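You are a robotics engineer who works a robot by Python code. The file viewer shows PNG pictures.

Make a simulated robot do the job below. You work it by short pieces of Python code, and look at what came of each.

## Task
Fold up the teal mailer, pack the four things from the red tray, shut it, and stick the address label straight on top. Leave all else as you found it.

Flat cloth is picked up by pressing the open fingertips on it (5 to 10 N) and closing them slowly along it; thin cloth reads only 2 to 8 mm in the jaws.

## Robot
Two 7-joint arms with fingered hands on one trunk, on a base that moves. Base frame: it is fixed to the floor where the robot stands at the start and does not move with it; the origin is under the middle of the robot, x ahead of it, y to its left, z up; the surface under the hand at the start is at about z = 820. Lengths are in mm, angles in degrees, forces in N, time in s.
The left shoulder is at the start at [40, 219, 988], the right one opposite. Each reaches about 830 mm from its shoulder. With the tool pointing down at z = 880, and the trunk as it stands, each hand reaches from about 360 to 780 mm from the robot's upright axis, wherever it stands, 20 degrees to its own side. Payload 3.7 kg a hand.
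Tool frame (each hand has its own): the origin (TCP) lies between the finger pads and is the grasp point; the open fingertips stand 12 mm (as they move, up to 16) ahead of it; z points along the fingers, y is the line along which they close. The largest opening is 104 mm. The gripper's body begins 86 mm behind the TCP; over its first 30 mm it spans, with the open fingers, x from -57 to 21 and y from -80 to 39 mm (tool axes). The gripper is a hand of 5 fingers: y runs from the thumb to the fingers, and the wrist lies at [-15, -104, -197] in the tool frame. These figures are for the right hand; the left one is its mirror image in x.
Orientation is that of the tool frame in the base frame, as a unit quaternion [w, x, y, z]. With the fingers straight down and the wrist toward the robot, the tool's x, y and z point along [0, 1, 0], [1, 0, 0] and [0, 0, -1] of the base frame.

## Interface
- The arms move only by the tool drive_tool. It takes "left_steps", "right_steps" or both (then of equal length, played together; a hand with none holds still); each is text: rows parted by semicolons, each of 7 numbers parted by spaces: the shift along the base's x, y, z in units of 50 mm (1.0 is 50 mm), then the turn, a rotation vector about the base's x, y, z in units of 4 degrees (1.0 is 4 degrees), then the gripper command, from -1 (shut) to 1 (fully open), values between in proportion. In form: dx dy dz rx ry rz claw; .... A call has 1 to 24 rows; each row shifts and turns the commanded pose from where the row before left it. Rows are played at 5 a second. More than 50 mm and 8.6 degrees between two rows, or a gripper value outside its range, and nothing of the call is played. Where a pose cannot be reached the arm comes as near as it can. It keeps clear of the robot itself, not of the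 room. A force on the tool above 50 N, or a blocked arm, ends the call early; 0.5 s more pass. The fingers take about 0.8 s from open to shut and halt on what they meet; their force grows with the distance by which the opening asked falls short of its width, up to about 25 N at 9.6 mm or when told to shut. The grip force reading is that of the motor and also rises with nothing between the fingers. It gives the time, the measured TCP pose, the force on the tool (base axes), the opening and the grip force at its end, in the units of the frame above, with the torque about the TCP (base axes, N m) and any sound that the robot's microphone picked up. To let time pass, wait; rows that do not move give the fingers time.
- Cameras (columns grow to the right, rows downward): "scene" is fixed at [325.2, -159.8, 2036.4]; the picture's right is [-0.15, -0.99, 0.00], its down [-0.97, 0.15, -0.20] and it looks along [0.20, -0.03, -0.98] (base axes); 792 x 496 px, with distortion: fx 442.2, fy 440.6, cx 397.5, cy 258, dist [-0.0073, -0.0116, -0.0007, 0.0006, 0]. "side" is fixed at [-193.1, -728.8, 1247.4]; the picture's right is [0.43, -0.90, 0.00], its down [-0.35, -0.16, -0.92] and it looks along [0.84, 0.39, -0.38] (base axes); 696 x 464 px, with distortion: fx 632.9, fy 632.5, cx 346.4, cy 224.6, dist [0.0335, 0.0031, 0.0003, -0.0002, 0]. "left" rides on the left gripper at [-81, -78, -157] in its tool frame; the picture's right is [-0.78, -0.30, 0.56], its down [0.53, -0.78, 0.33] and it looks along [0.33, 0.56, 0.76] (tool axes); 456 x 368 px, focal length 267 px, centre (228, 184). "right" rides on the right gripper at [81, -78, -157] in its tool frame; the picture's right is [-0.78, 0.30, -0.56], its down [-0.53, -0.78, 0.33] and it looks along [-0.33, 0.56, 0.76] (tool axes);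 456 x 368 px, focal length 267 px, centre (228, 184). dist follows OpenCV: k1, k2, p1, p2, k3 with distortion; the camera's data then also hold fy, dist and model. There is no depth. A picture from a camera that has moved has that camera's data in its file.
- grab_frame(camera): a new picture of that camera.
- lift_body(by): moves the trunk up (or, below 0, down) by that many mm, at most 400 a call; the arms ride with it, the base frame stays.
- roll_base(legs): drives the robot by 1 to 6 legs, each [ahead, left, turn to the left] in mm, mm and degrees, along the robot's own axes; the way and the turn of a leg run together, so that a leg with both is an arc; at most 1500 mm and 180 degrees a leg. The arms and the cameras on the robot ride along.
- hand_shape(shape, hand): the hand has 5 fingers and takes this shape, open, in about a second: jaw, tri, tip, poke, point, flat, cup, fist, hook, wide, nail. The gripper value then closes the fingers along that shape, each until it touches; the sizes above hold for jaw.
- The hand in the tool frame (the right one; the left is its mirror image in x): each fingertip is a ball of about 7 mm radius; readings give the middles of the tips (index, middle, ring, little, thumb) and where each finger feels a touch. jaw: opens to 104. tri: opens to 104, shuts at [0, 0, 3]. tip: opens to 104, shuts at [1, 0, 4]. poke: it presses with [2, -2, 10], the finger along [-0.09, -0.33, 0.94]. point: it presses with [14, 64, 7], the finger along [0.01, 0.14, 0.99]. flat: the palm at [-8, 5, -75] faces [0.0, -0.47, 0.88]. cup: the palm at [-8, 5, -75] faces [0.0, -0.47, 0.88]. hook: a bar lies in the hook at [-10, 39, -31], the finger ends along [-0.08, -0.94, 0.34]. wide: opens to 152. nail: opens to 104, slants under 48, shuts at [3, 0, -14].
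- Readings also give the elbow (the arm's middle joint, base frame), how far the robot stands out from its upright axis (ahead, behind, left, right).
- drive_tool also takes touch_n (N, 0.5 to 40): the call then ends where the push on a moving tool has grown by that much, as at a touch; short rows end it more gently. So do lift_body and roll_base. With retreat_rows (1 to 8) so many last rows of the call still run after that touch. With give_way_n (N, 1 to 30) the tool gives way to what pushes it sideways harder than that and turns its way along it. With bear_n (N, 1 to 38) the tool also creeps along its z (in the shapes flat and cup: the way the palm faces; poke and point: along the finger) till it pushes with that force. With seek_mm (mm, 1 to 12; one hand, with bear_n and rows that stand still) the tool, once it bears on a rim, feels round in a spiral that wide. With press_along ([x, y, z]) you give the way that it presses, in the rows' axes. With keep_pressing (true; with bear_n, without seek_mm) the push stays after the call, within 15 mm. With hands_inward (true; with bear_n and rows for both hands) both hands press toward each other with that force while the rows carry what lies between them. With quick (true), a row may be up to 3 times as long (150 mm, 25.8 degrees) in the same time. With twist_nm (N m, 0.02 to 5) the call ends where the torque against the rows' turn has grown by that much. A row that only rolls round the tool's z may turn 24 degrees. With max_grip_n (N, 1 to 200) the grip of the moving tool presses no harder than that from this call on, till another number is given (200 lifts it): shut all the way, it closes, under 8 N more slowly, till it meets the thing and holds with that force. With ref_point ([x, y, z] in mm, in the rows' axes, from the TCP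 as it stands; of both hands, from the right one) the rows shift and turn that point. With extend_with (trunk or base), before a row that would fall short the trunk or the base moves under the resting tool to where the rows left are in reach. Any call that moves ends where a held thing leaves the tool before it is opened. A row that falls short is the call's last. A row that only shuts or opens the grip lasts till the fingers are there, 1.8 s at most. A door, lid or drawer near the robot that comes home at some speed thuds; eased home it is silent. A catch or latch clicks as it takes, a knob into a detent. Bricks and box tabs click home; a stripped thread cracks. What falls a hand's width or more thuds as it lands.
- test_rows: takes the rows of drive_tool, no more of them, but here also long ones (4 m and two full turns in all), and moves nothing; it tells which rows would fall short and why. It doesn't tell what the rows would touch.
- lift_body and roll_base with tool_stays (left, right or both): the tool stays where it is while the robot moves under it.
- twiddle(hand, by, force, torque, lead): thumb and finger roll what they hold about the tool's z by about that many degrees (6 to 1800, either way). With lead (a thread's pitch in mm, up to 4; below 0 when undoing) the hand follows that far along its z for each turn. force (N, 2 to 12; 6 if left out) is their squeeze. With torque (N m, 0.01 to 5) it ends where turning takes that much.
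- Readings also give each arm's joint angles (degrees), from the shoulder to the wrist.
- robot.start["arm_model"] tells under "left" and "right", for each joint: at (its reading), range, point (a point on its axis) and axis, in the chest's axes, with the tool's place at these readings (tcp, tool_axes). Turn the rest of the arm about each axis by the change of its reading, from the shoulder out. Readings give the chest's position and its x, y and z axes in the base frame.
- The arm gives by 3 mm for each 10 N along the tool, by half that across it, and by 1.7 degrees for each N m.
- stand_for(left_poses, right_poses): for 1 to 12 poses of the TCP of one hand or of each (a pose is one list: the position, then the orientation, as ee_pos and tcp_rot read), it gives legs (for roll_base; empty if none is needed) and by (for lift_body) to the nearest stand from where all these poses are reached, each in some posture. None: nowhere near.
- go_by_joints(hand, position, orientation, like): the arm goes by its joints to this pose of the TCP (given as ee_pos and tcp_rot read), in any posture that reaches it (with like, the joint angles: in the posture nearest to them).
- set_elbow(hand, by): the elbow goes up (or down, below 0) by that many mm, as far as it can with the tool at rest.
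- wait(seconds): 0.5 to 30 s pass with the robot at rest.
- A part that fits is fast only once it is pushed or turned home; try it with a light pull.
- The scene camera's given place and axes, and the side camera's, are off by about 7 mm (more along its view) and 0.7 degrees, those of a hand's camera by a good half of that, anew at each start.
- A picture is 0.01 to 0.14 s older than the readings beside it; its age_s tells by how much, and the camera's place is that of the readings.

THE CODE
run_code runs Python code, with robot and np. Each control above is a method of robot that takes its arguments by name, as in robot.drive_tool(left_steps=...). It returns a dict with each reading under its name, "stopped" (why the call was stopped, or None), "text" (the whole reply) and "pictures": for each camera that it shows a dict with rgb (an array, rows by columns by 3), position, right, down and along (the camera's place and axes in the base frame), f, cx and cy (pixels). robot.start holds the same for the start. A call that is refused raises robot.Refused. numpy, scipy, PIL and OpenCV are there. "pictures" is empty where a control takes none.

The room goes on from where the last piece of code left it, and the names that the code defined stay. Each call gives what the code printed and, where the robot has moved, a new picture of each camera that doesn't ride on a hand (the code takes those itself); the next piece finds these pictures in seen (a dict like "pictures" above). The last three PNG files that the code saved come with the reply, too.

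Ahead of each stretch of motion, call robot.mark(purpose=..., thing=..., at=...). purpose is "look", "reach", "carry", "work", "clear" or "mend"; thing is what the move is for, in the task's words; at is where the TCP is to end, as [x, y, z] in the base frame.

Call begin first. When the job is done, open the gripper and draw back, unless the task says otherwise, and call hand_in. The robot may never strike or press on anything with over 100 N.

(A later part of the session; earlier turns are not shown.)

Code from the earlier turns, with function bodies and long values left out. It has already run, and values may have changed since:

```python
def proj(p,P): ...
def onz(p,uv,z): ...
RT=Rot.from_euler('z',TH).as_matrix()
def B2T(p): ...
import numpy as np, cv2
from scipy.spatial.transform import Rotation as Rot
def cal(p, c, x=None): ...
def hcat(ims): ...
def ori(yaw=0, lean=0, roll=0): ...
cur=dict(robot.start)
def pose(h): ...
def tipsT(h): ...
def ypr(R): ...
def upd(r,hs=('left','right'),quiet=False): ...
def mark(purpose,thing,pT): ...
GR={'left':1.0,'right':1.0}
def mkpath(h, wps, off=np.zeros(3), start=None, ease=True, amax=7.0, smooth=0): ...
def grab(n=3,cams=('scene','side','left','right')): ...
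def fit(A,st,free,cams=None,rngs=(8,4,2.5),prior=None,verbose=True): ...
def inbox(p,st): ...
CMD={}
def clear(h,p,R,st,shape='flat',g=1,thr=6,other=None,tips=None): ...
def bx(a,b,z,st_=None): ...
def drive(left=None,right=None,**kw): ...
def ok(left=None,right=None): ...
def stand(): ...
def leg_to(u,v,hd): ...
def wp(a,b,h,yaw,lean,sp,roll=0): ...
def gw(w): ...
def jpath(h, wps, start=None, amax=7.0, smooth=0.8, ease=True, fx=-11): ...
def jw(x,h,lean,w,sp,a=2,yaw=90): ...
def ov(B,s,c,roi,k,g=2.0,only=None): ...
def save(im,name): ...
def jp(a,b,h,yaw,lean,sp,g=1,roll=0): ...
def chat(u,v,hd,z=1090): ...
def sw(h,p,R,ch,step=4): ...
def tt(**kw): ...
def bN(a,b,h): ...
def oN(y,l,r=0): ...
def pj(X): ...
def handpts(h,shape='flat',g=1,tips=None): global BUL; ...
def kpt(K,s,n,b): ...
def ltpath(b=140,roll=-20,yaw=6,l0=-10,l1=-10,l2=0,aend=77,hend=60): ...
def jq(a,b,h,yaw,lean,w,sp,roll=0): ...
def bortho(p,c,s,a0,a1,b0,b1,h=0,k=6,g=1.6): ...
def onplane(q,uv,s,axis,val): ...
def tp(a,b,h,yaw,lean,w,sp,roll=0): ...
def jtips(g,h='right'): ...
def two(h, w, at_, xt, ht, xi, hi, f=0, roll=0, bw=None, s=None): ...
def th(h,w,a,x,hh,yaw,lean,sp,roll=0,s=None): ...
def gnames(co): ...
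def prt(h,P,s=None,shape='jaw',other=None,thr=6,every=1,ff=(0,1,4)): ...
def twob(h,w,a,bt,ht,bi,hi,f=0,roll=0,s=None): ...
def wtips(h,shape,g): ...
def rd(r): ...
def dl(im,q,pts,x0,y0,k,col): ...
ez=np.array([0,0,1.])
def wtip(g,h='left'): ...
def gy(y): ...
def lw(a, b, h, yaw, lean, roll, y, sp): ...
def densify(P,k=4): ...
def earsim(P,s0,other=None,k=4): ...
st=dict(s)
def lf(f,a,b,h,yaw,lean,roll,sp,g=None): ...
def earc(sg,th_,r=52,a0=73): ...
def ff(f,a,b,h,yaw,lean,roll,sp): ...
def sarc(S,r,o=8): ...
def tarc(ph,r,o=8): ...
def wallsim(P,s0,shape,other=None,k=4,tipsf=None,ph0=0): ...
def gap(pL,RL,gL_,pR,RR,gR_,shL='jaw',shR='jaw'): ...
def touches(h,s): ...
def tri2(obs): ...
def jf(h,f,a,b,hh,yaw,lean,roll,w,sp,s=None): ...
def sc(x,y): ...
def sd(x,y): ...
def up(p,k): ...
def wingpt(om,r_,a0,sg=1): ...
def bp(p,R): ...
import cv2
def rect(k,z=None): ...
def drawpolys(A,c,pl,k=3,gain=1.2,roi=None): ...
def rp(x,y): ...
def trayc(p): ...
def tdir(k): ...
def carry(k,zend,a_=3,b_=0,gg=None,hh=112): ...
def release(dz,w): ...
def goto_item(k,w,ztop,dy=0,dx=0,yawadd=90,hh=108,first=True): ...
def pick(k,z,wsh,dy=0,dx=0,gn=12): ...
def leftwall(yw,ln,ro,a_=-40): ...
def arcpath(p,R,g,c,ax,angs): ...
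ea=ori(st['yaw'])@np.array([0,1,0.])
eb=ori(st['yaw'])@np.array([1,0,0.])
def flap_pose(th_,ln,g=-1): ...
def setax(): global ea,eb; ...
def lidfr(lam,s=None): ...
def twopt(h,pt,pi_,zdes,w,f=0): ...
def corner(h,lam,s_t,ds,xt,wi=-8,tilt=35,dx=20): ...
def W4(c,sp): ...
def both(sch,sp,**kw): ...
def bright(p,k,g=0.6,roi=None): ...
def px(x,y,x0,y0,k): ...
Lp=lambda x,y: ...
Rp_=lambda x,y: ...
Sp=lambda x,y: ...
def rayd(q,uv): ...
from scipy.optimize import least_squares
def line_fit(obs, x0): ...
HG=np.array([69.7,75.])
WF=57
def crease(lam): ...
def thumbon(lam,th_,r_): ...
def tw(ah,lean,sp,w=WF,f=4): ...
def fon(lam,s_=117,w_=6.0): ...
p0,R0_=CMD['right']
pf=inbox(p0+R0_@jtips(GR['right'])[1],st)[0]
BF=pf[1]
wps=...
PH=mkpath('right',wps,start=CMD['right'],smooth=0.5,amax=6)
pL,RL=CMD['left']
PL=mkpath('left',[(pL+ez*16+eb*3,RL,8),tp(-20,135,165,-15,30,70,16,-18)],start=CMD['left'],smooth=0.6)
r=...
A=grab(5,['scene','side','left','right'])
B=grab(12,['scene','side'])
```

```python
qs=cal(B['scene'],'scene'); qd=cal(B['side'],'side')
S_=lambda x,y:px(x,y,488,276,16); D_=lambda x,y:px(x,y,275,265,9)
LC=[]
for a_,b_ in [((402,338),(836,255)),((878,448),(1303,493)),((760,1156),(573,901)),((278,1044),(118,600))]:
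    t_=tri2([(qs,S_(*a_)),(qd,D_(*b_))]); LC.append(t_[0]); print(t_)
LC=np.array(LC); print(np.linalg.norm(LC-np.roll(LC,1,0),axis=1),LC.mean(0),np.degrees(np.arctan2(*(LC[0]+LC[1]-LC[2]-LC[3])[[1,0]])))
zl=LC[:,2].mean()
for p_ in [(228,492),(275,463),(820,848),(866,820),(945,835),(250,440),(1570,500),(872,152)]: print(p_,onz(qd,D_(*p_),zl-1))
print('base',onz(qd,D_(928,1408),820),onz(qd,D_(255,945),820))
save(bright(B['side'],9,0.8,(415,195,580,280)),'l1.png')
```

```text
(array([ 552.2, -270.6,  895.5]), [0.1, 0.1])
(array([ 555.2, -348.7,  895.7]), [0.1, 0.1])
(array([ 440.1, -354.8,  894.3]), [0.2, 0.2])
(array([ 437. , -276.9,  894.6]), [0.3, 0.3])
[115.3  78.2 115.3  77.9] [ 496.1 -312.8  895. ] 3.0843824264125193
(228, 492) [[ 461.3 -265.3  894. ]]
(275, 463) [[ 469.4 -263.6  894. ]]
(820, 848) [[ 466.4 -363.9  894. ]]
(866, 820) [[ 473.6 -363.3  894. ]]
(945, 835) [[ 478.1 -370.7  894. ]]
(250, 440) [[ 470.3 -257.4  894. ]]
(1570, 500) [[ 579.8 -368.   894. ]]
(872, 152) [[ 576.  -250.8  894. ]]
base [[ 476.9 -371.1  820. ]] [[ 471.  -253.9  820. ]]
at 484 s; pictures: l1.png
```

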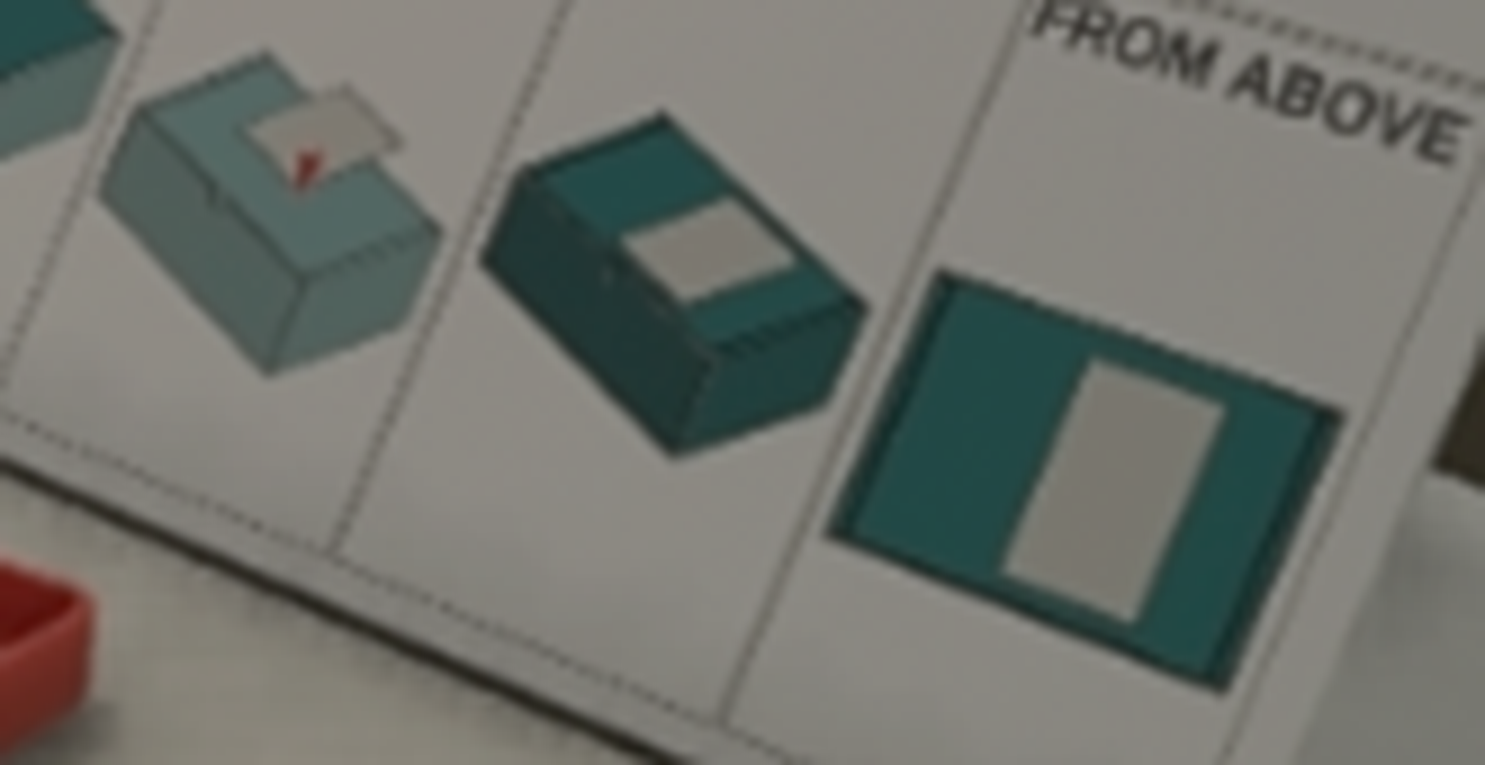

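```python
Hh=cv2.getPerspectiveTransform(np.float32([(940,267),(1347,412),(1225,694),(826,535)]),np.float32([(72,115),(72,-115),(-72,-115),(-72,115)]))
print(cv2.perspectiveTransform(np.float32([[(1093,357),(1227,407),(1135,626),(1000,571)]]),Hh)[0].round(1))
s2=fit(B,dict(st,L=89.5,T=90,Wl=90,Wr=90),['u','v','yaw'],cams=['scene','side']); print(s2)
st.update(u=s2['u'],v=s2['v'],yaw=s2['yaw'],L=89.5,T=90,Wl=90,Wr=90); setax()
yl=3.1; dl=np.array([np.cos(np.radians(yl)),np.sin(np.radians(yl)),0]); nl=np.cross(ez,dl); Lc=LC.mean(0); Lf=Lc-dl*57.6
def labgrasp(off,inn=11,side=0):
    R=ori(yl+off,90); return Lf+dl*inn+nl*side-R@np.array([0,0,3.]),R
def labpose(c,yaw,tilt):  # frame of the label: centre c, far end tipped down by tilt
    return c,Rot.from_euler('ZY',[yaw,tilt],degrees=True).as_matrix()
def tcp_for(lp,gp):  # gp: grasp pose when the label lay on the dispenser
    c0,Q0=labpose(Lc,yl,0); c,Q=lp; M=Q@Q0.T; return c+M@(gp[0]-c0),M@gp[1]
def placepose(tilt,lift=0,a_=0,b_=-11,hl=76):
    far=bx(a_+57.6,b_,hl+lift); Q=labpose(far,st['yaw'],tilt)[1]; return far-Q[:,0]*57.6,Q
p0,R0_=CMD['right']
for off in(0,15,30):
    gp=labgrasp(off); pp=tcp_for(placepose(14),gp)
    P1=mkpath('right',[(p0+ez*45-ea*10,R0_,20),(np.array([420,60,960.]),ori(12+off/2,45),44),(np.array([385,-250,915.]),ori(yl+off,84),44),(gp[0]-dl*40,gp[1],30),(gp[0],gp[1],20)],start=CMD['right'])
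    P2=mkpath('right',[(gp[0]+ez*50-dl*30,gp[1],30),((gp[0]+pp[0])/2+ez*70-dl*30,ori(8+off,82),44),(pp[0]+ez*40,pp[1],44),(pp[0],pp[1],30)],start=gp)
    print(off,'pick',tt(right=P1)); print(off,'all',tt(right=P1+P2[1:]))
```

```text
[[ 55.9  18.1]
 [ 55.1 -57.5]
 [-57.8 -58.6]
 [-57.   18.8]]
u=531.5(0.3) v=313.7(0.3) yaw=12.3(0.2) {'scene': (210, 0.27), 'side': (132, 0.26)}
{'u': 531.504034615082, 'v': 313.7229724633767, 'z': 822, 'yaw': 12.298155590583464, 'roll': 0, 'pitch': 0, 'F': 83, 'K': 91.1, 'Sl': 90, 'Sr': 90, 'EKr': 90, 'EFr': 90, 'Ur': 90, 'Ir': 90, 'EKl': 90, 'EFl': 90, 'Ul': 90, 'Il': 90, 'L': 89.5, 'Wl': 90, 'Wr': 90, 'T': 90}
0 pick right hand would fall short: row 6, 7, 8, 9, 10, 11, 12, 13, 14, 15, 16, 17 (row 6: joint 4 at its end (1 is at the shoulder); short by 18.0 mm and 3.0 degrees; another posture of the arm reaches the last pose; with extend_with th
0 all right hand would fall short: row 3, 4, 5, 6, 7, 8, 9, 10, 11, 12, 13, 14, 15, 16, 17 (row 3: joint 4 at its end (1 is at the shoulder); short by 18.0 mm and 3.0 degrees; another posture of the arm reaches the last pose; with exten
15 pick right hand would fall short: row 6, 7, 8, 9, 10, 11, 12, 13, 14, 15, 16, 17 (row 6: joint 4 at its end (1 is at the shoulder); short by 24.0 mm and 4.0 degrees; another posture of the arm reaches the last pose; with extend_with th
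15 all right hand would fall short: row 3, 4, 5, 6, 7, 8, 9, 10, 11, 12, 13, 14, 15, 16, 17 (row 3: joint 4 at its end (1 is at the shoulder); short by 25.0 mm and 4.0 degrees; another posture of the arm reaches the last pose; with exten
30 pick right hand would fall short: row 6, 7, 8, 9, 10, 11, 12, 13, 14, 15, 16, 17 (row 6: joint 4 at its end (1 is at the shoulder); short by 27.0 mm and 4.0 degrees; another posture of the arm reaches the last pose; with extend_with th
30 all right hand would fall short: row 3, 4, 5, 6, 7, 8, 9, 10, 11, 12, 13, 14, 15, 16, 17 (row 3: joint 4 at its end (1 is at the shoulder); short by 27.0 mm and 4.0 degrees; another posture of the arm reaches the last pose; with exten
at 484 s; pictures: scene, side
```

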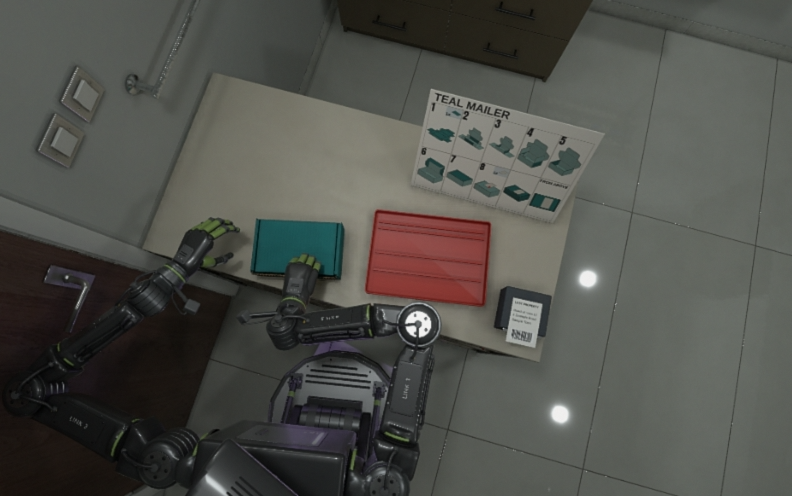

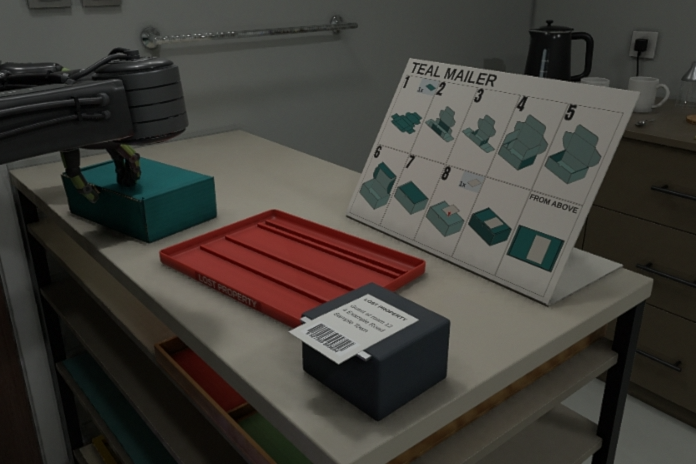

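```python
def placepose(tilt,lift=0,a_=0,b_=-18,hl=76):
    far=bx(a_+57.6,b_,hl+lift); Q=labpose(far,st['yaw'],tilt)[1]; return far-Q[:,0]*57.6,Q
def shiftP(P_,sh): return [(p-sh,R,g) for p,R,g in P_]
up0=p0+ez*45-ea*10
for sh in [np.array([-100,0,0.]),np.array([-150,0,0.]),np.array([-150,0,-80.]),np.array([-200,0,-80.])]:
  for off in(0,15,28):
    gp=labgrasp(off); pp=tcp_for(placepose(14),gp)
    P0=mkpath('right',[(up0,R0_,30)],start=CMD['right'])
    P1=mkpath('right',[(np.array([375,0,950.])-sh,ori(10+off/2,50),44),(np.array([385,-250,910.])-sh,ori(yl+off,84),44),(gp[0]-dl*40-sh,gp[1],30),(gp[0]-sh,gp[1],20)],start=(up0,R0_))
    P2=mkpath('right',[(gp[0]+ez*50-dl*15-sh,gp[1],30),((gp[0]+pp[0])/2+ez*70-sh,ori(8+off,80),44),(pp[0]+ez*40-sh,pp[1],44),(pp[0]-sh,pp[1],30)],start=(gp[0]-sh,gp[1]))
    print(sh,off,tt(right=P0+P1[1:]+P2[1:])[:170])
```

```text
[-100.    0.    0.] 0 right hand would fall short: row 4, 5, 6, 7, 8, 9, 10, 11, 12, 13, 14 (row 4: joint 4 at its end (1 is at the shoulder); short by 79.0 mm and 11.0 degrees; another postur
[-100.    0.    0.] 15 right hand would fall short: row 4, 5, 6, 7, 8, 9, 10, 11, 12, 13, 14 (row 4: joint 4 at its end (1 is at the shoulder); short by 85.0 mm and 12.0 degrees; another postur
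[-100.    0.    0.] 28 right hand would fall short: row 3, 4, 5, 6, 7, 8, 9, 10, 11, 12, 13, 14 (row 3: joint 4 at its end (1 is at the shoulder); short by 6.0 mm and 1.0 degrees; another postu
[-150.    0.    0.] 0 right hand would fall short: row 9, 10 (row 9: joint 7 at its end (1 is at the shoulder); short by 10.0 mm and 1.0 degrees; another posture of the arm reaches the last po
[-150.    0.    0.] 15 right hand would fall short: row 8, 9, 10, 11, 12, 13 (row 8: joint 7 at its end (1 is at the shoulder); short by 60.0 mm and 7.0 degrees; another posture of the arm reac
[-150.    0.    0.] 28 right hand would fall short: row 7, 8, 9, 10, 11, 12, 13, 14, 15, 16, 17, 18, 19 (row 7: joint 7 at its end (1 is at the shoulder); short by 73.0 mm and 10.0 degrees; ano
[-150.    0.  -80.] 0 right hand would fall short: row 4, 5, 6, 7, 8, 10 (row 4: joint 4 at its end (1 is at the shoulder); short by 11.0 mm and 1.0 degrees; another posture of the arm reaches
[-150.    0.  -80.] 15 right hand would fall short: row 4, 5, 18 (row 4: joint 4 at its end (1 is at the shoulder); short by 11.0 mm and 1.0 degrees; another posture of the arm reaches the last
[-150.    0.  -80.] 28 right hand would fall short: row 7, 8, 9, 10, 11, 12, 13, 14 (row 7: joint 7 at its end (1 is at the shoulder); short by 75.0 mm and 10.0 degrees; another posture of the 
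[-200.    0.  -80.] 0 right hand would fall short: row 10, 11 (row 10: joint 7 at its end (1 is at the shoulder); short by 23.0 mm and 1.0 degrees; another posture of the arm reaches the last 
[-200.    0.  -80.] 15 right hand would fall short: row 8, 9, 10, 11, 12, 13 (row 8: joint 7 at its end (1 is at the shoulder); short by 43.0 mm and 5.0 degrees; another posture of the arm reac
[-200.    0.  -80.] 28 right hand would fall short: row 7, 8, 9, 10, 11, 12, 13, 14, 15 (row 7: joint 7 at its end (1 is at the shoulder); short by 43.0 mm and 6.0 degrees; another posture of t
at 484 s; pictures: scene, side
```

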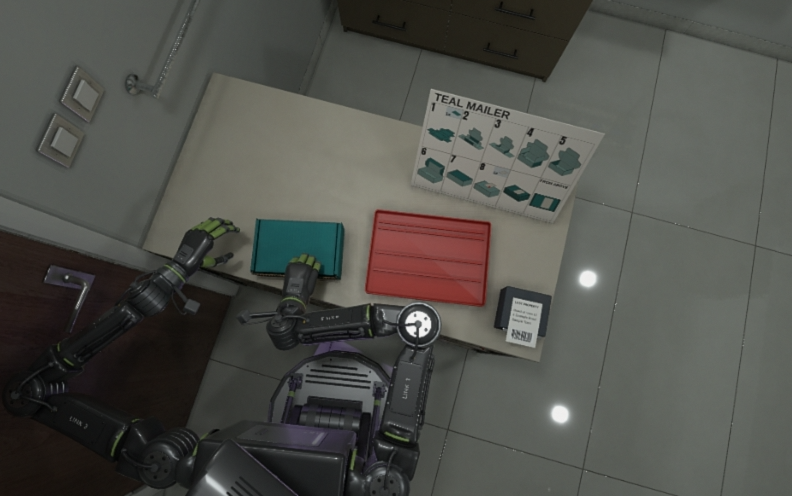

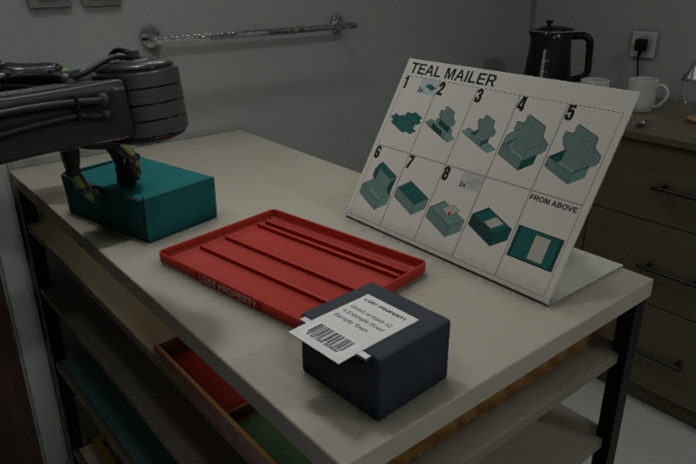

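```python
AM=robot.start['arm_model']
def fkq(h,q):
    m=AM[h]; R=np.eye(3); t=np.zeros(3); pts=[]
    for i in range(7):
        c=np.array(m['point'][i]); ax=np.array(m['axis'][i]); ax=ax/np.linalg.norm(ax)
        pts.append(R@c+t)
        Q=Rot.from_rotvec(ax*np.radians(q[i]-m['at'][i])).as_matrix(); t=R@(c-Q@c)+t; R=R@Q
    return R@np.array(m['tcp'])+t,R@np.array(m['tool_axes']).T,pts
def chestT(): 
    return np.array(B2T(cur['chest position'])),RT.T@np.array(cur['chest axes']).T
cp,cR=chestT(); print(cp,cR)
q0=np.array(r['right_joint angles']); a_,b_,pts=fkq('right',q0); print(cp+cR@a_,pose('right')[0],np.round(ypr(cR@b_)),cp+cR@pts[3],B2T(r['right_elbow']))
def ikq(h,p,R,cp,cR,qi,wm=0.02):
    rg=np.array(AM[h]['range']); mid=rg.mean(1); half=(rg[:,1]-rg[:,0])/2
    pc=cR.T@(p-cp); Rc=cR.T@R
    def res(q):
        a,b,_=fkq(h,q); return np.r_[a-pc,Rot.from_matrix(b@Rc.T).as_rotvec()*200,wm*100*((q-mid)/half)**3]
    s_=least_squares(res,np.clip(qi,rg[:,0]+1,rg[:,1]-1),bounds=(rg[:,0],rg[:,1])); q=s_.x
    return q,np.linalg.norm(s_.fun[:6]),np.min(np.minimum(q-rg[:,0],rg[:,1]-q)),cp+cR@fkq(h,q)[2][3]
for sh in [(0,0,0),(-100,0,0),(-150,0,0),(-150,0,-80),(-200,0,-80),(-150,-60,0)]:
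  for off in(0,20):
    gp=labgrasp(off); pp=tcp_for(placepose(14),gp); o=[]
    for P_ in (gp,((gp[0]+pp[0])/2+ez*60,ori(8+off,80)),pp):
        q,e,mg,el=ikq('right',P_[0],P_[1],cp+np.array(sh),cR,np.array([30,30,-40,90,0,-30,40.])); o.append('e%.0f m%.0f el%s'%(e,mg,np.round(el).astype(int)))
    print(sh,off,o)
```

```text
[  13.7  145.4 1087. ] [[ 1.  -0.2  0. ]
 [ 0.2  1.   0. ]
 [-0.  -0.   1. ]]
[461.7 271.3 901.1] [464.  271.3 899.6] [11. 14. -0.] [ 407.   -48.3 1100.3] [ 407.3  -52.1 1099.7]
(0, 0, 0) 0 ['e0 m0 el[  70 -372 1020]', 'e0 m5 el[ 111 -312  892]', 'e0 m29 el[232 -56 804]']
(0, 0, 0) 20 ['e0 m47 el[  48 -219  815]', 'e0 m11 el[  21 -220  821]', 'e0 m35 el[ 239 -116  813]']
(-100, 0, 0) 0 ['e4 m0 el[  60 -363 1015]', 'e0 m21 el[  18 -189  798]', 'e0 m31 el[193 -53 844]']
(-100, 0, 0) 20 ['e0 m50 el[  22 -262  843]', 'e0 m28 el[  31 -255  839]', 'e0 m40 el[ 191 -103  845]']
(-150, 0, 0) 0 ['e10 m0 el[  34 -351  995]', 'e0 m31 el[  11 -176  800]', 'e0 m30 el[168 -45 868]']
(-150, 0, 0) 20 ['e0 m48 el[  21 -274  866]', 'e0 m38 el[  27 -252  849]', 'e0 m39 el[168 -93 869]']
(-150, 0, -80) 0 ['e2 m0 el[   8 -368  955]', 'e0 m23 el[  55 -201  746]', 'e0 m31 el[191 -48 814]']
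(-150, 0, -80) 20 ['e0 m61 el[   4 -286  792]', 'e0 m31 el[  51 -244  772]', 'e0 m37 el[174 -86 794]']
(-200, 0, -80) 0 ['e8 m0 el[  -8 -354  935]', 'e0 m35 el[  38 -183  754]', 'e0 m30 el[158 -39 840]']
(-200, 0, -80) 20 ['e0 m53 el[   3 -293  821]', 'e0 m43 el[  40 -240  791]', 'e0 m35 el[142 -70 815]']
(-150, -60, 0) 0 ['e0 m6 el[  25 -404  968]', 'e0 m32 el[  50 -247  817]', 'e0 m21 el[179 -49 893]']
(-150, -60, 0) 20 ['e0 m58 el[  -2 -314  841]', 'e0 m37 el[  40 -264  822]', 'e0 m30 el[ 185 -101  887]']
at 484 s; pictures: none, as the robot has not moved
```

```python
print(cur['time'],pose('right')[0],pose('left')[0],GR)
OFF=20; gp=labgrasp(OFF); pre=(gp[0]-dl*42,gp[1])
def boxdist(X,lo,hi): return np.linalg.norm(np.maximum(np.maximum(np.array(lo)-X,X-np.array(hi)),0),axis=1)
Ph,rh,Nh=handpts('right','jaw',gw(50))
for sh in [np.array([0,0,0.]),np.array([-100,0,0.])]:
    qa,e1,_,_=ikq('right',up0,R0_,cp,cR,q0,wm=0.0005)
    qb,e2,mg,el=ikq('right',pre[0],pre[1],cp+sh,cR,np.array([30,30,-40,90,0,-30,40.]))
    print(sh,np.round(qa),np.round(qb),round(mg),np.round(el))
    for f_ in np.linspace(0,1,9):
        a_,b_,pts=fkq('right',qa+(qb-qa)*f_); p=cp+sh+cR@a_; R=cR@b_; X=p+Ph@R.T
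        print('  ',np.round(p),'table %.0f'%(boxdist(X,[418,-390,0],[995,753,842])-rh).min(),'disp %.0f'%(boxdist(X,[436,-372,820],[580,-250,896])-rh).min(),'box %.0f'%(boxdist(X,[428,185,820],[625,442,900])-rh).min(),'elb',np.round(cp+sh+cR@pts[3]))
```

```text
484.0 [464.  271.3 899.6] [485.6 442.5 982.6] {'left': 0.05769230769230771, 'right': -0.1923076923076923}
[0. 0. 0.] [ 109.   10. -103.  114.   54.  -87.  108.] [-20.  21.  55.  85. -22.  72.  74.] 43 [  22. -204.  812.]
   [454. 269. 945.] table 88 disp 479 box 30 elb [ 391.  -45. 1188.]
   [ 409.  389. 1004.] table 147 disp 498 box 89 elb [ 407.  -50. 1108.]
   [ 430.  417. 1114.] table 246 disp 472 box 188 elb [ 401.  -60. 1026.]
   [ 514.  346. 1193.] table 235 disp 407 box 181 elb [375. -77. 948.]
   [ 605.  204. 1193.] table 171 disp 298 box 158 elb [328. -98. 881.]
   [ 645.   35. 1126.] table 77 disp 156 box 199 elb [ 264. -123.  829.]
   [ 614. -119. 1032.] table -21 disp 18 box 295 elb [ 187. -150.  799.]
   [ 525. -237.  950.] table -12 disp -22 box 388 elb [ 104. -178.  792.]
   [ 405. -319.  895.] table 23 disp 22 box 491 elb [  22. -204.  812.]
[-100.    0.    0.] [ 109.   10. -103.  114.   54.  -87.  108.] [-10.  32.  39.  72. -15.  66.  64.] 49 [ -10. -245.  828.]
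   [354. 269. 945.] table 105 disp 483 box 60 elb [ 291.  -45. 1188.]
   [334. 375. 995.] table 148 disp 517 box 100 elb [ 306.  -58. 1114.]
   [ 371.  402. 1083.] table 218 disp 479 box 161 elb [ 303.  -75. 1039.]
   [ 455.  344. 1145.] table 229 disp 403 box 179 elb [282. -98. 968.]
   [ 543.  219. 1146.] table 164 disp 293 box 154 elb [ 243. -124.  907.]
   [ 589.   63. 1093.] table 80 disp 158 box 199 elb [ 190. -153.  859.]
   [ 575.  -91. 1017.] table -8 disp 25 box 272 elb [ 127. -184.  828.]
   [ 506. -221.  945.] table 14 disp -6 box 386 elb [  58. -215.  818.]
   [ 405. -319.  895.] table 23 disp 22 box 491 elb [ -10. -245.  828.]
at 484 s; pictures: none, as the robot has not moved
```

```python
pp=tcp_for(placepose(14),gp)
def labpaths(sh,via):
    P0=mkpath('right',[(up0,R0_,30)],start=CMD['right'])
    P1=mkpath('right',[(np.array(v_[:3],float)-sh,ori(*v_[3:]),44) for v_ in via]+[(pre[0]-sh,pre[1],40)],start=(up0,R0_),amax=8)
    P2=mkpath('right',[(gp[0]-sh,gp[1],20),(gp[0]+ez*50-dl*15-sh,gp[1],30),((gp[0]+pp[0])/2+ez*70-sh,ori(8+OFF,82),44),(pp[0]+ez*40-sh,pp[1],44),(pp[0]-sh,pp[1],30)],start=(pre[0]-sh,pre[1]))
    return P0+P1[1:],P2[1:]
for sh in [np.array([-100,0,0.]),np.array([-150,0,0.]),np.array([-150,0,-80.])]:
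  for via in ([(390,240,960,20,88),(405,-100,930,25,92)],[(400,250,960,10,92),(420,100,940,15,95),(420,-150,915,23,92)],[(380,200,960,35,70),(410,-100,930,35,88)],[(400,150,950,25,50,25),(415,-100,930,25,80,20)]):
    a_,b_=labpaths(sh,via); print(sh,via[0],'|',tt(right=a_)[:110],'|',tt(right=a_+b_)[:110])
```

```text
[-100.    0.    0.] (390, 240, 960, 20, 88) | right hand would fall short: row 12, 13 (row 12: joint 3, 7 at its end (1 is at the shoulder); short by 70.0 m | right hand would fall short: row 12, 13, 14, 15, 16, 17 (row 12: joint 3, 7 at its end (1 is at the shoulder);
[-100.    0.    0.] (400, 250, 960, 10, 92) | right hand would fall short: row 12, 13, 14 (row 12: joint 3, 7 at its end (1 is at the shoulder); short by 29 | right hand would fall short: row 8, 9, 10, 11, 12 (row 8: joint 7 at its end (1 is at the shoulder); short by 
[-100.    0.    0.] (380, 200, 960, 35, 70) | right hand would fall short: row 18, 19, 20, 21, 22, 23 (row 18: joint 3, 7 at its end (1 is at the shoulder); | right hand would fall short: row 9, 10, 11, 12, 13, 14, 15, 16 (row 9: joint 3, 7 at its end (1 is at the shou
[-100.    0.    0.] (400, 150, 950, 25, 50, 25) | every row is in reach | every row is in reach
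[-150.    0.    0.] (390, 240, 960, 20, 88) | right hand would fall short: row 11, 12, 13 (row 11: joint 7 at its end (1 is at the shoulder); short by 11.0  | right hand would fall short: row 11, 12, 13, 14, 15, 16, 17 (row 11: joint 7 at its end (1 is at the shoulder)
[-150.    0.    0.] (400, 250, 960, 10, 92) | right hand would fall short: row 12, 13, 14 (row 12: joint 7 at its end (1 is at the shoulder); short by 49.0  | right hand would fall short: row 8, 9, 10, 11, 12 (row 8: joint 7 at its end (1 is at the shoulder); short by 
[-150.    0.    0.] (380, 200, 960, 35, 70) | right hand would fall short: row 17, 18, 19, 20, 21, 22, 23 (row 17: joint 7 at its end (1 is at the shoulder) | right hand would fall short: row 9, 10, 11, 12, 13, 14, 15, 16 (row 9: joint 3, 7 at its end (1 is at the shou
[-150.    0.    0.] (400, 150, 950, 25, 50, 25) | every row is in reach | every row is in reach
[-150.    0.  -80.] (390, 240, 960, 20, 88) | right hand would fall short: row 11, 12, 13 (row 11: joint 7 at its end (1 is at the shoulder); short by 20.0  | right hand would fall short: row 11, 12, 13, 14, 15, 16, 17 (row 11: joint 7 at its end (1 is at the shoulder)
[-150.    0.  -80.] (400, 250, 960, 10, 92) | right hand would fall short: row 12, 13, 14 (row 12: joint 3, 7 at its end (1 is at the shoulder); short by 50 | right hand would fall short: row 8, 9, 10, 11, 12 (row 8: joint 7 at its end (1 is at the shoulder); short by 
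[-150.    0.  -80.] (380, 200, 960, 35, 70) | right hand would fall short: row 17, 18, 19, 20, 21, 22, 23 (row 17: joint 3, 7 at its end (1 is at the should | right hand would fall short: row 9, 10, 11, 12, 13, 14, 15, 16 (row 9: joint 3, 7 at its end (1 is at the shou
[-150.    0.  -80.] (400, 150, 950, 25, 50, 25) | every row is in reach | every row is in reach
at 484 s; pictures: scene, side
```

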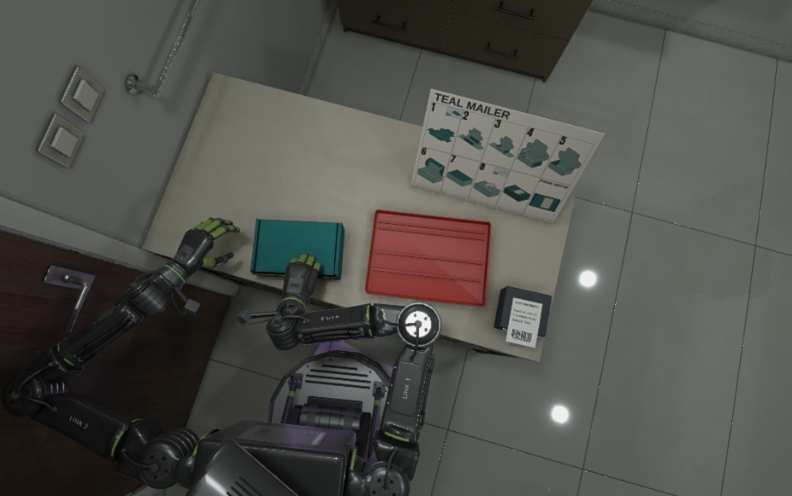

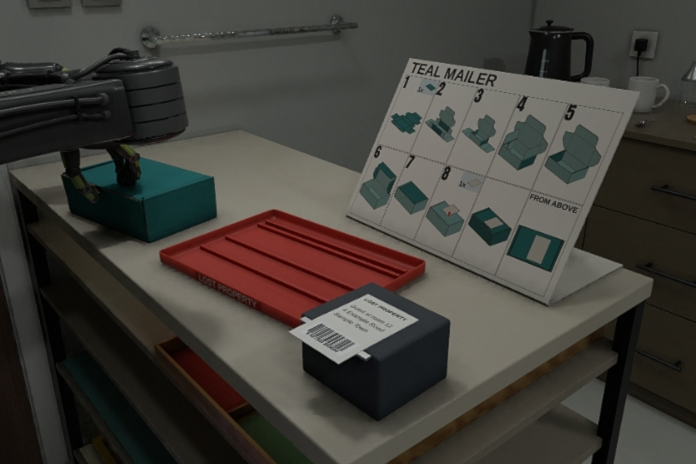

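```python
P0=mkpath('right',[(p0+ez*10,R0_,6),(up0,R0_,20)],start=CMD['right'])
mark('clear','lid of the mailer',up0)
r=drive(right=P0)
mark('reach','address label',pre[0])
r=robot.roll_base(legs=[leg_to(-90,138,10)]); upd(r); print(r['stopped'],stand()); CMD['left']=pose('left'); CMD['right']=pose('right')
A=grab(6,['scene','side','left','right'])
s2=fit(A,dict(st),['u','v','yaw','L'],cams=['scene','side','left','right']); print(s2)
save(hcat([bright(A['right'],2.2,0.6),bright(A['side'],5.5,0.6,(45,125,225,255))]),'bl.png')
```

```text
t=485.5  {"right joints allow a turn about the tool's z of": [90.0, -240.0]}
  r p [453.2 269.3 944.4] ypr [10.8 14.2 -0.1] F [-0.1  1.   0.9] w 42.1 g 0.1 elb [ 407.  -53. 1127.] q [98, 11, -92, 115, 47, -98, 100]
t=487.3  {}
  l p [381.9 439.8 984.6] ypr [ -3.1  30.1 -18.2] F [ 0.9  0.7 -0.2] w 54.5 g 0.0 elb [ -46.  680. 1090.] q [97, 76, -96, 122, 54, -26, 58]
  r p [348.1 265.7 943.9] ypr [11.  13.8 -0.1] F [-0.   0.3 -0.7] w 42.1 g 0.0 elb [ 298.  -52. 1127.] q [98, 11, -92, 115, 47, -98, 100]
None [-91.5 143.    9.7]
u=532.8(0.3) v=311.6(0.3) yaw=12.3(0.2) L=86.5(0.3) {'scene': (278, 0.93), 'side': (194, 0.44), 'left': (109, 0.53), 'right': (102, 1.65)}
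{'u': 532.8238671303025, 'v': 311.6240697712629, 'z': 822, 'yaw': 12.275032544690362, 'roll': 0, 'pitch': 0, 'F': 83, 'K': 91.1, 'Sl': 90, 'Sr': 90, 'EKr': 90, 'EFr': 90, 'Ur': 90, 'Ir': 90, 'EKl': 90, 'EFl': 90, 'Ul': 90, 'Il': 90, 'L': 86.5416696701692, 'Wl': 90, 'Wr': 90, 'T': 90}
at 487 s; pictures: scene, side, bl.png
```

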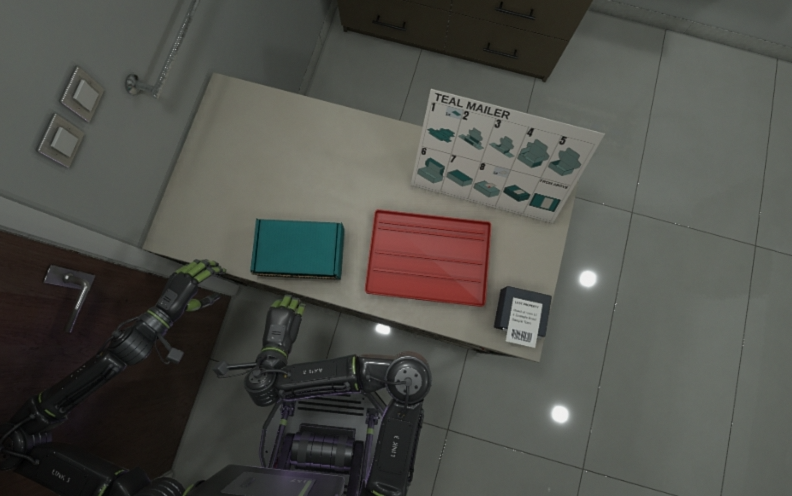

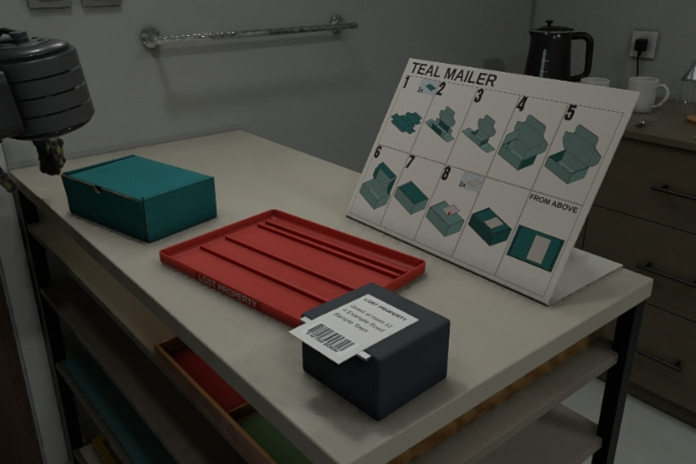

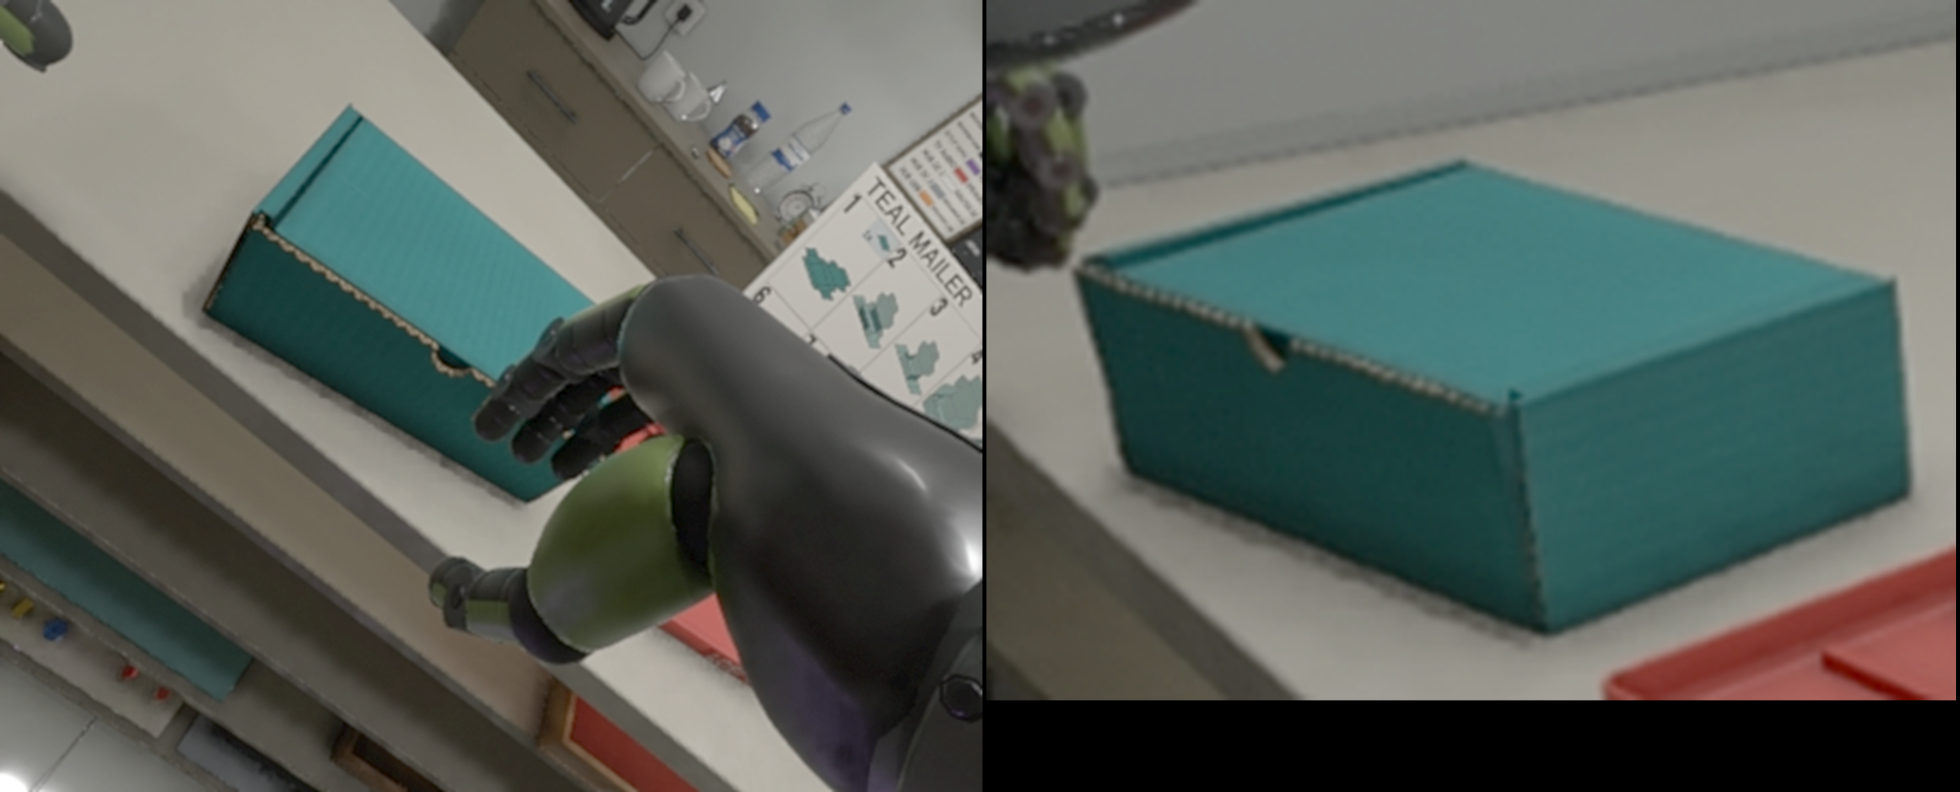

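```python
via=[(395,150,950,25,50,25),(405,-100,930,25,80,20),(398,-260,903,24,88,5)]
P1=mkpath('right',[(np.array(v_[:3],float),ori(*v_[3:]),44) for v_ in via]+[(pre[0],pre[1],26,gw(46))],start=CMD['right'],amax=8,smooth=0.7)
dm=[]
for p,R,g in P1:
    X=p+Ph@R.T; dm.append([(boxdist(X,lo,hi)-rh).min() for lo,hi in(([418,-390,0],[995,753,842]),([436,-372,880],[580,-250,896]),([428,185,820],[625,442,900]))])
print(len(P1),np.round(np.min(dm,0)))
t_=tt(right=P1); print(t_)
if 'every row' in t_ and np.min(dm)>10:
    r=drive(right=P1); rd(r)
A=grab(6,['scene','side','right'])
save(drawpolys(A,'right',[LC],3.0,1.0),'r.png')
```

```text
20 [23. 24. 53.]
every row is in reach
t=493.2  {"right joints allow a turn about the tool's z of": [270.0, -360.0]}
  r p [ 406.5 -317.7  896.7] ypr [ 125.1   89.7 -102.1] F [-0.  -0.4  0.5] w 31.4 g 0.1 elb [   6. -223.  804.] q [-4, 26, 47, 74, -29, 67, 73]
left F(T) [-0.6  0.4  0.1] tq [0.03, -0.01, -0.01] tips [[-5.9, 33.6, 3.8], [10.9, 33.5, 4.0], [27.2, 34.8, 1.3], [42.4, 37.5, -12.1], [0.7, -35.3, 2.2]] touch None
right F(T) [-0.  -0.4  0.5] tq [0.01, -0.02, -0.02] tips [[5.5, 23.1, 3.4], [-10.7, 23.3, 3.9], [-27.5, 24.2, -0.4], [-42.0, 25.2, -11.2], [0.1, -22.7, 2.9]] touch None
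[] None
at 493 s; pictures: scene, side, r.png
```

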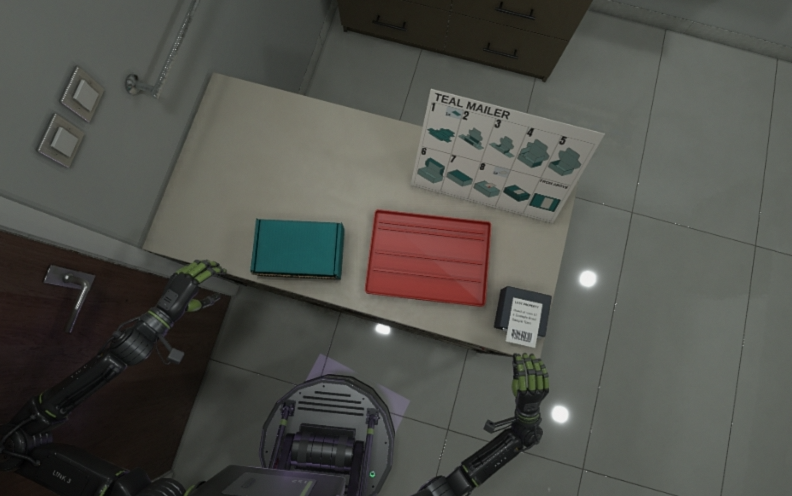

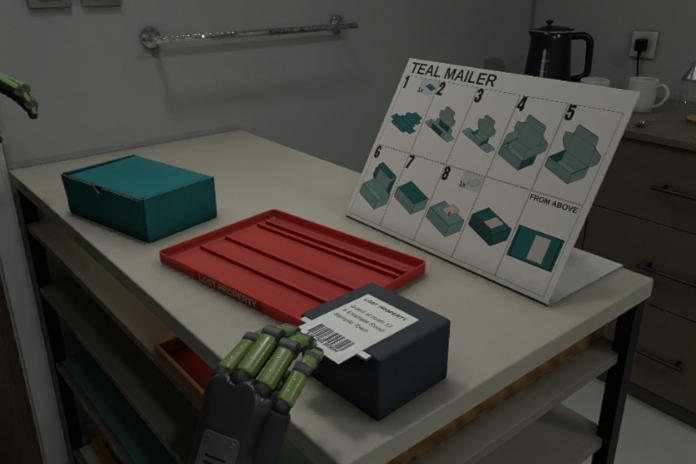

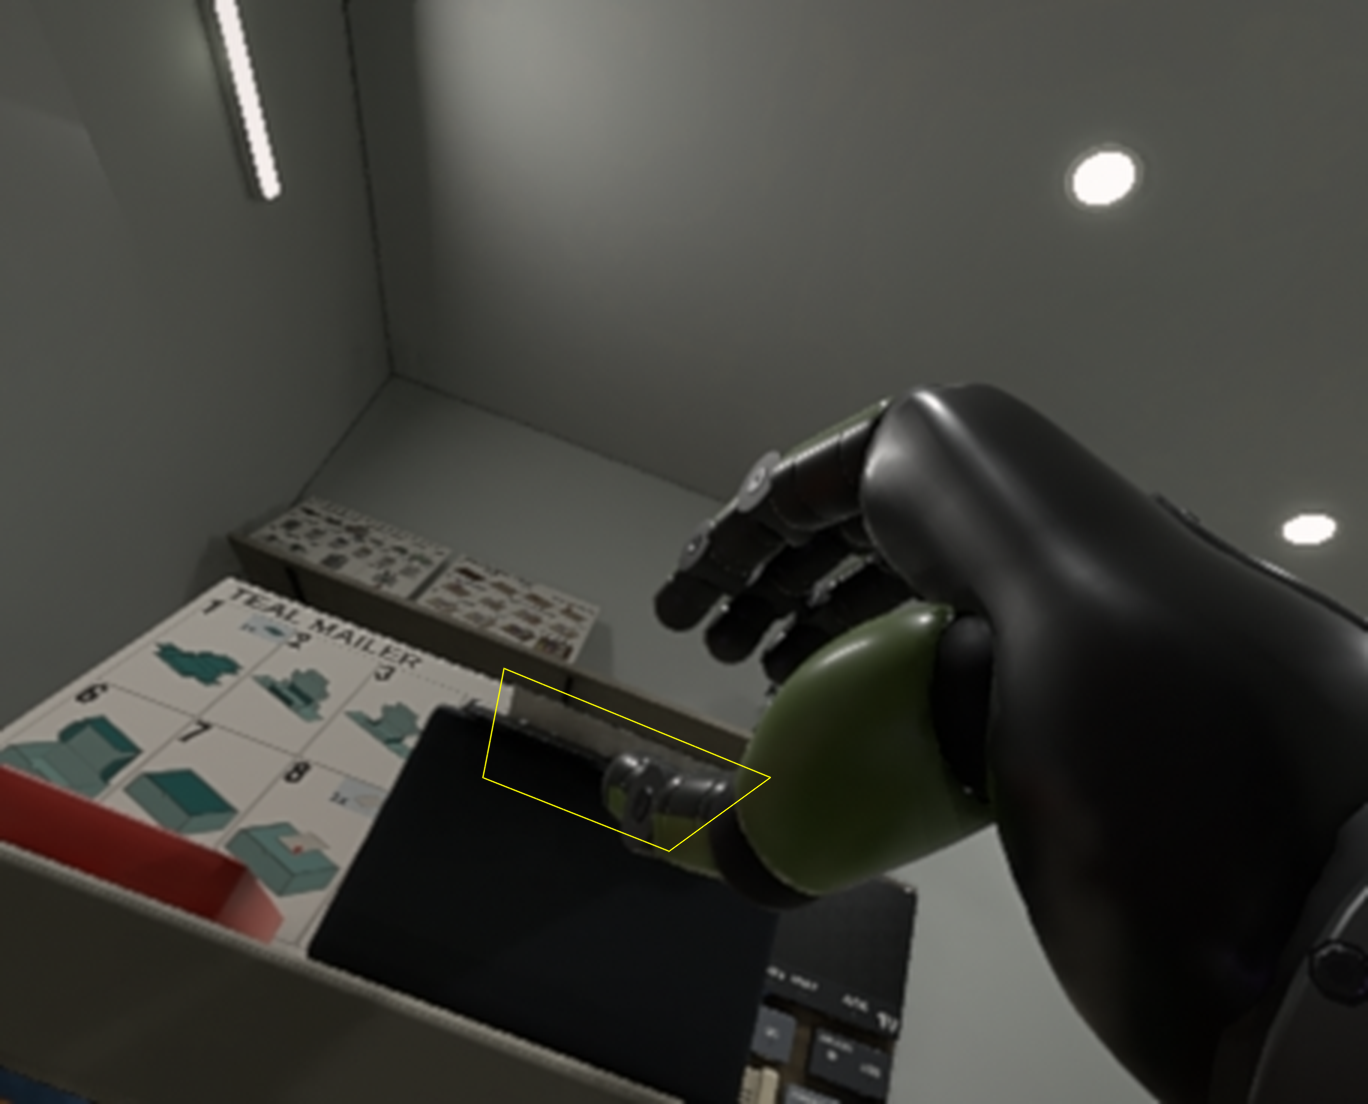

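```python
qr=cal(A['right'],'right'); qs=cal(A['scene'],'scene'); qd=cal(A['side'],'side')
def circ(im,q,P_,x0,y0,k,rad=None,col=(255,255,0)):
    for p in P_:
        uv=np.ravel(proj(q,np.array([p]))); c=((uv[0]-x0+0.5)*k-0.5,(uv[1]-y0+0.5)*k-0.5)
        rr=3 if rad is None else np.linalg.norm(np.ravel(proj(q,np.array([p+[0,rad,0]])))-uv)*k
        cv2.circle(im,(int(c[0]),int(c[1])),int(max(rr,2)),col,1,cv2.LINE_AA)
    return im
tp_=tipsT('right')
i1=bright(A['right'],7,0.6,(120,180,280,300)).copy(); circ(i1,qr,tp_,120,180,7,6.5); circ(i1,qr,LC[2:],120,180,7,col=(255,0,0))
i2=bright(A['side'],7,0.7,(255,300,375,400)).copy(); circ(i2,qd,tp_,255,300,7,6.5); circ(i2,qd,LC[2:],255,300,7,col=(255,0,0))
save(hcat([i1,i2]),'r.png')
i3=bright(A['scene'],14,0.8,(495,325,565,385)).copy(); circ(i3,qs,tp_,495,325,14,6.5); circ(i3,qs,LC[2:],495,325,14,col=(255,0,0)); save(i3,'s.png')
```

```text
at 493 s; pictures: r.png, s.png
```

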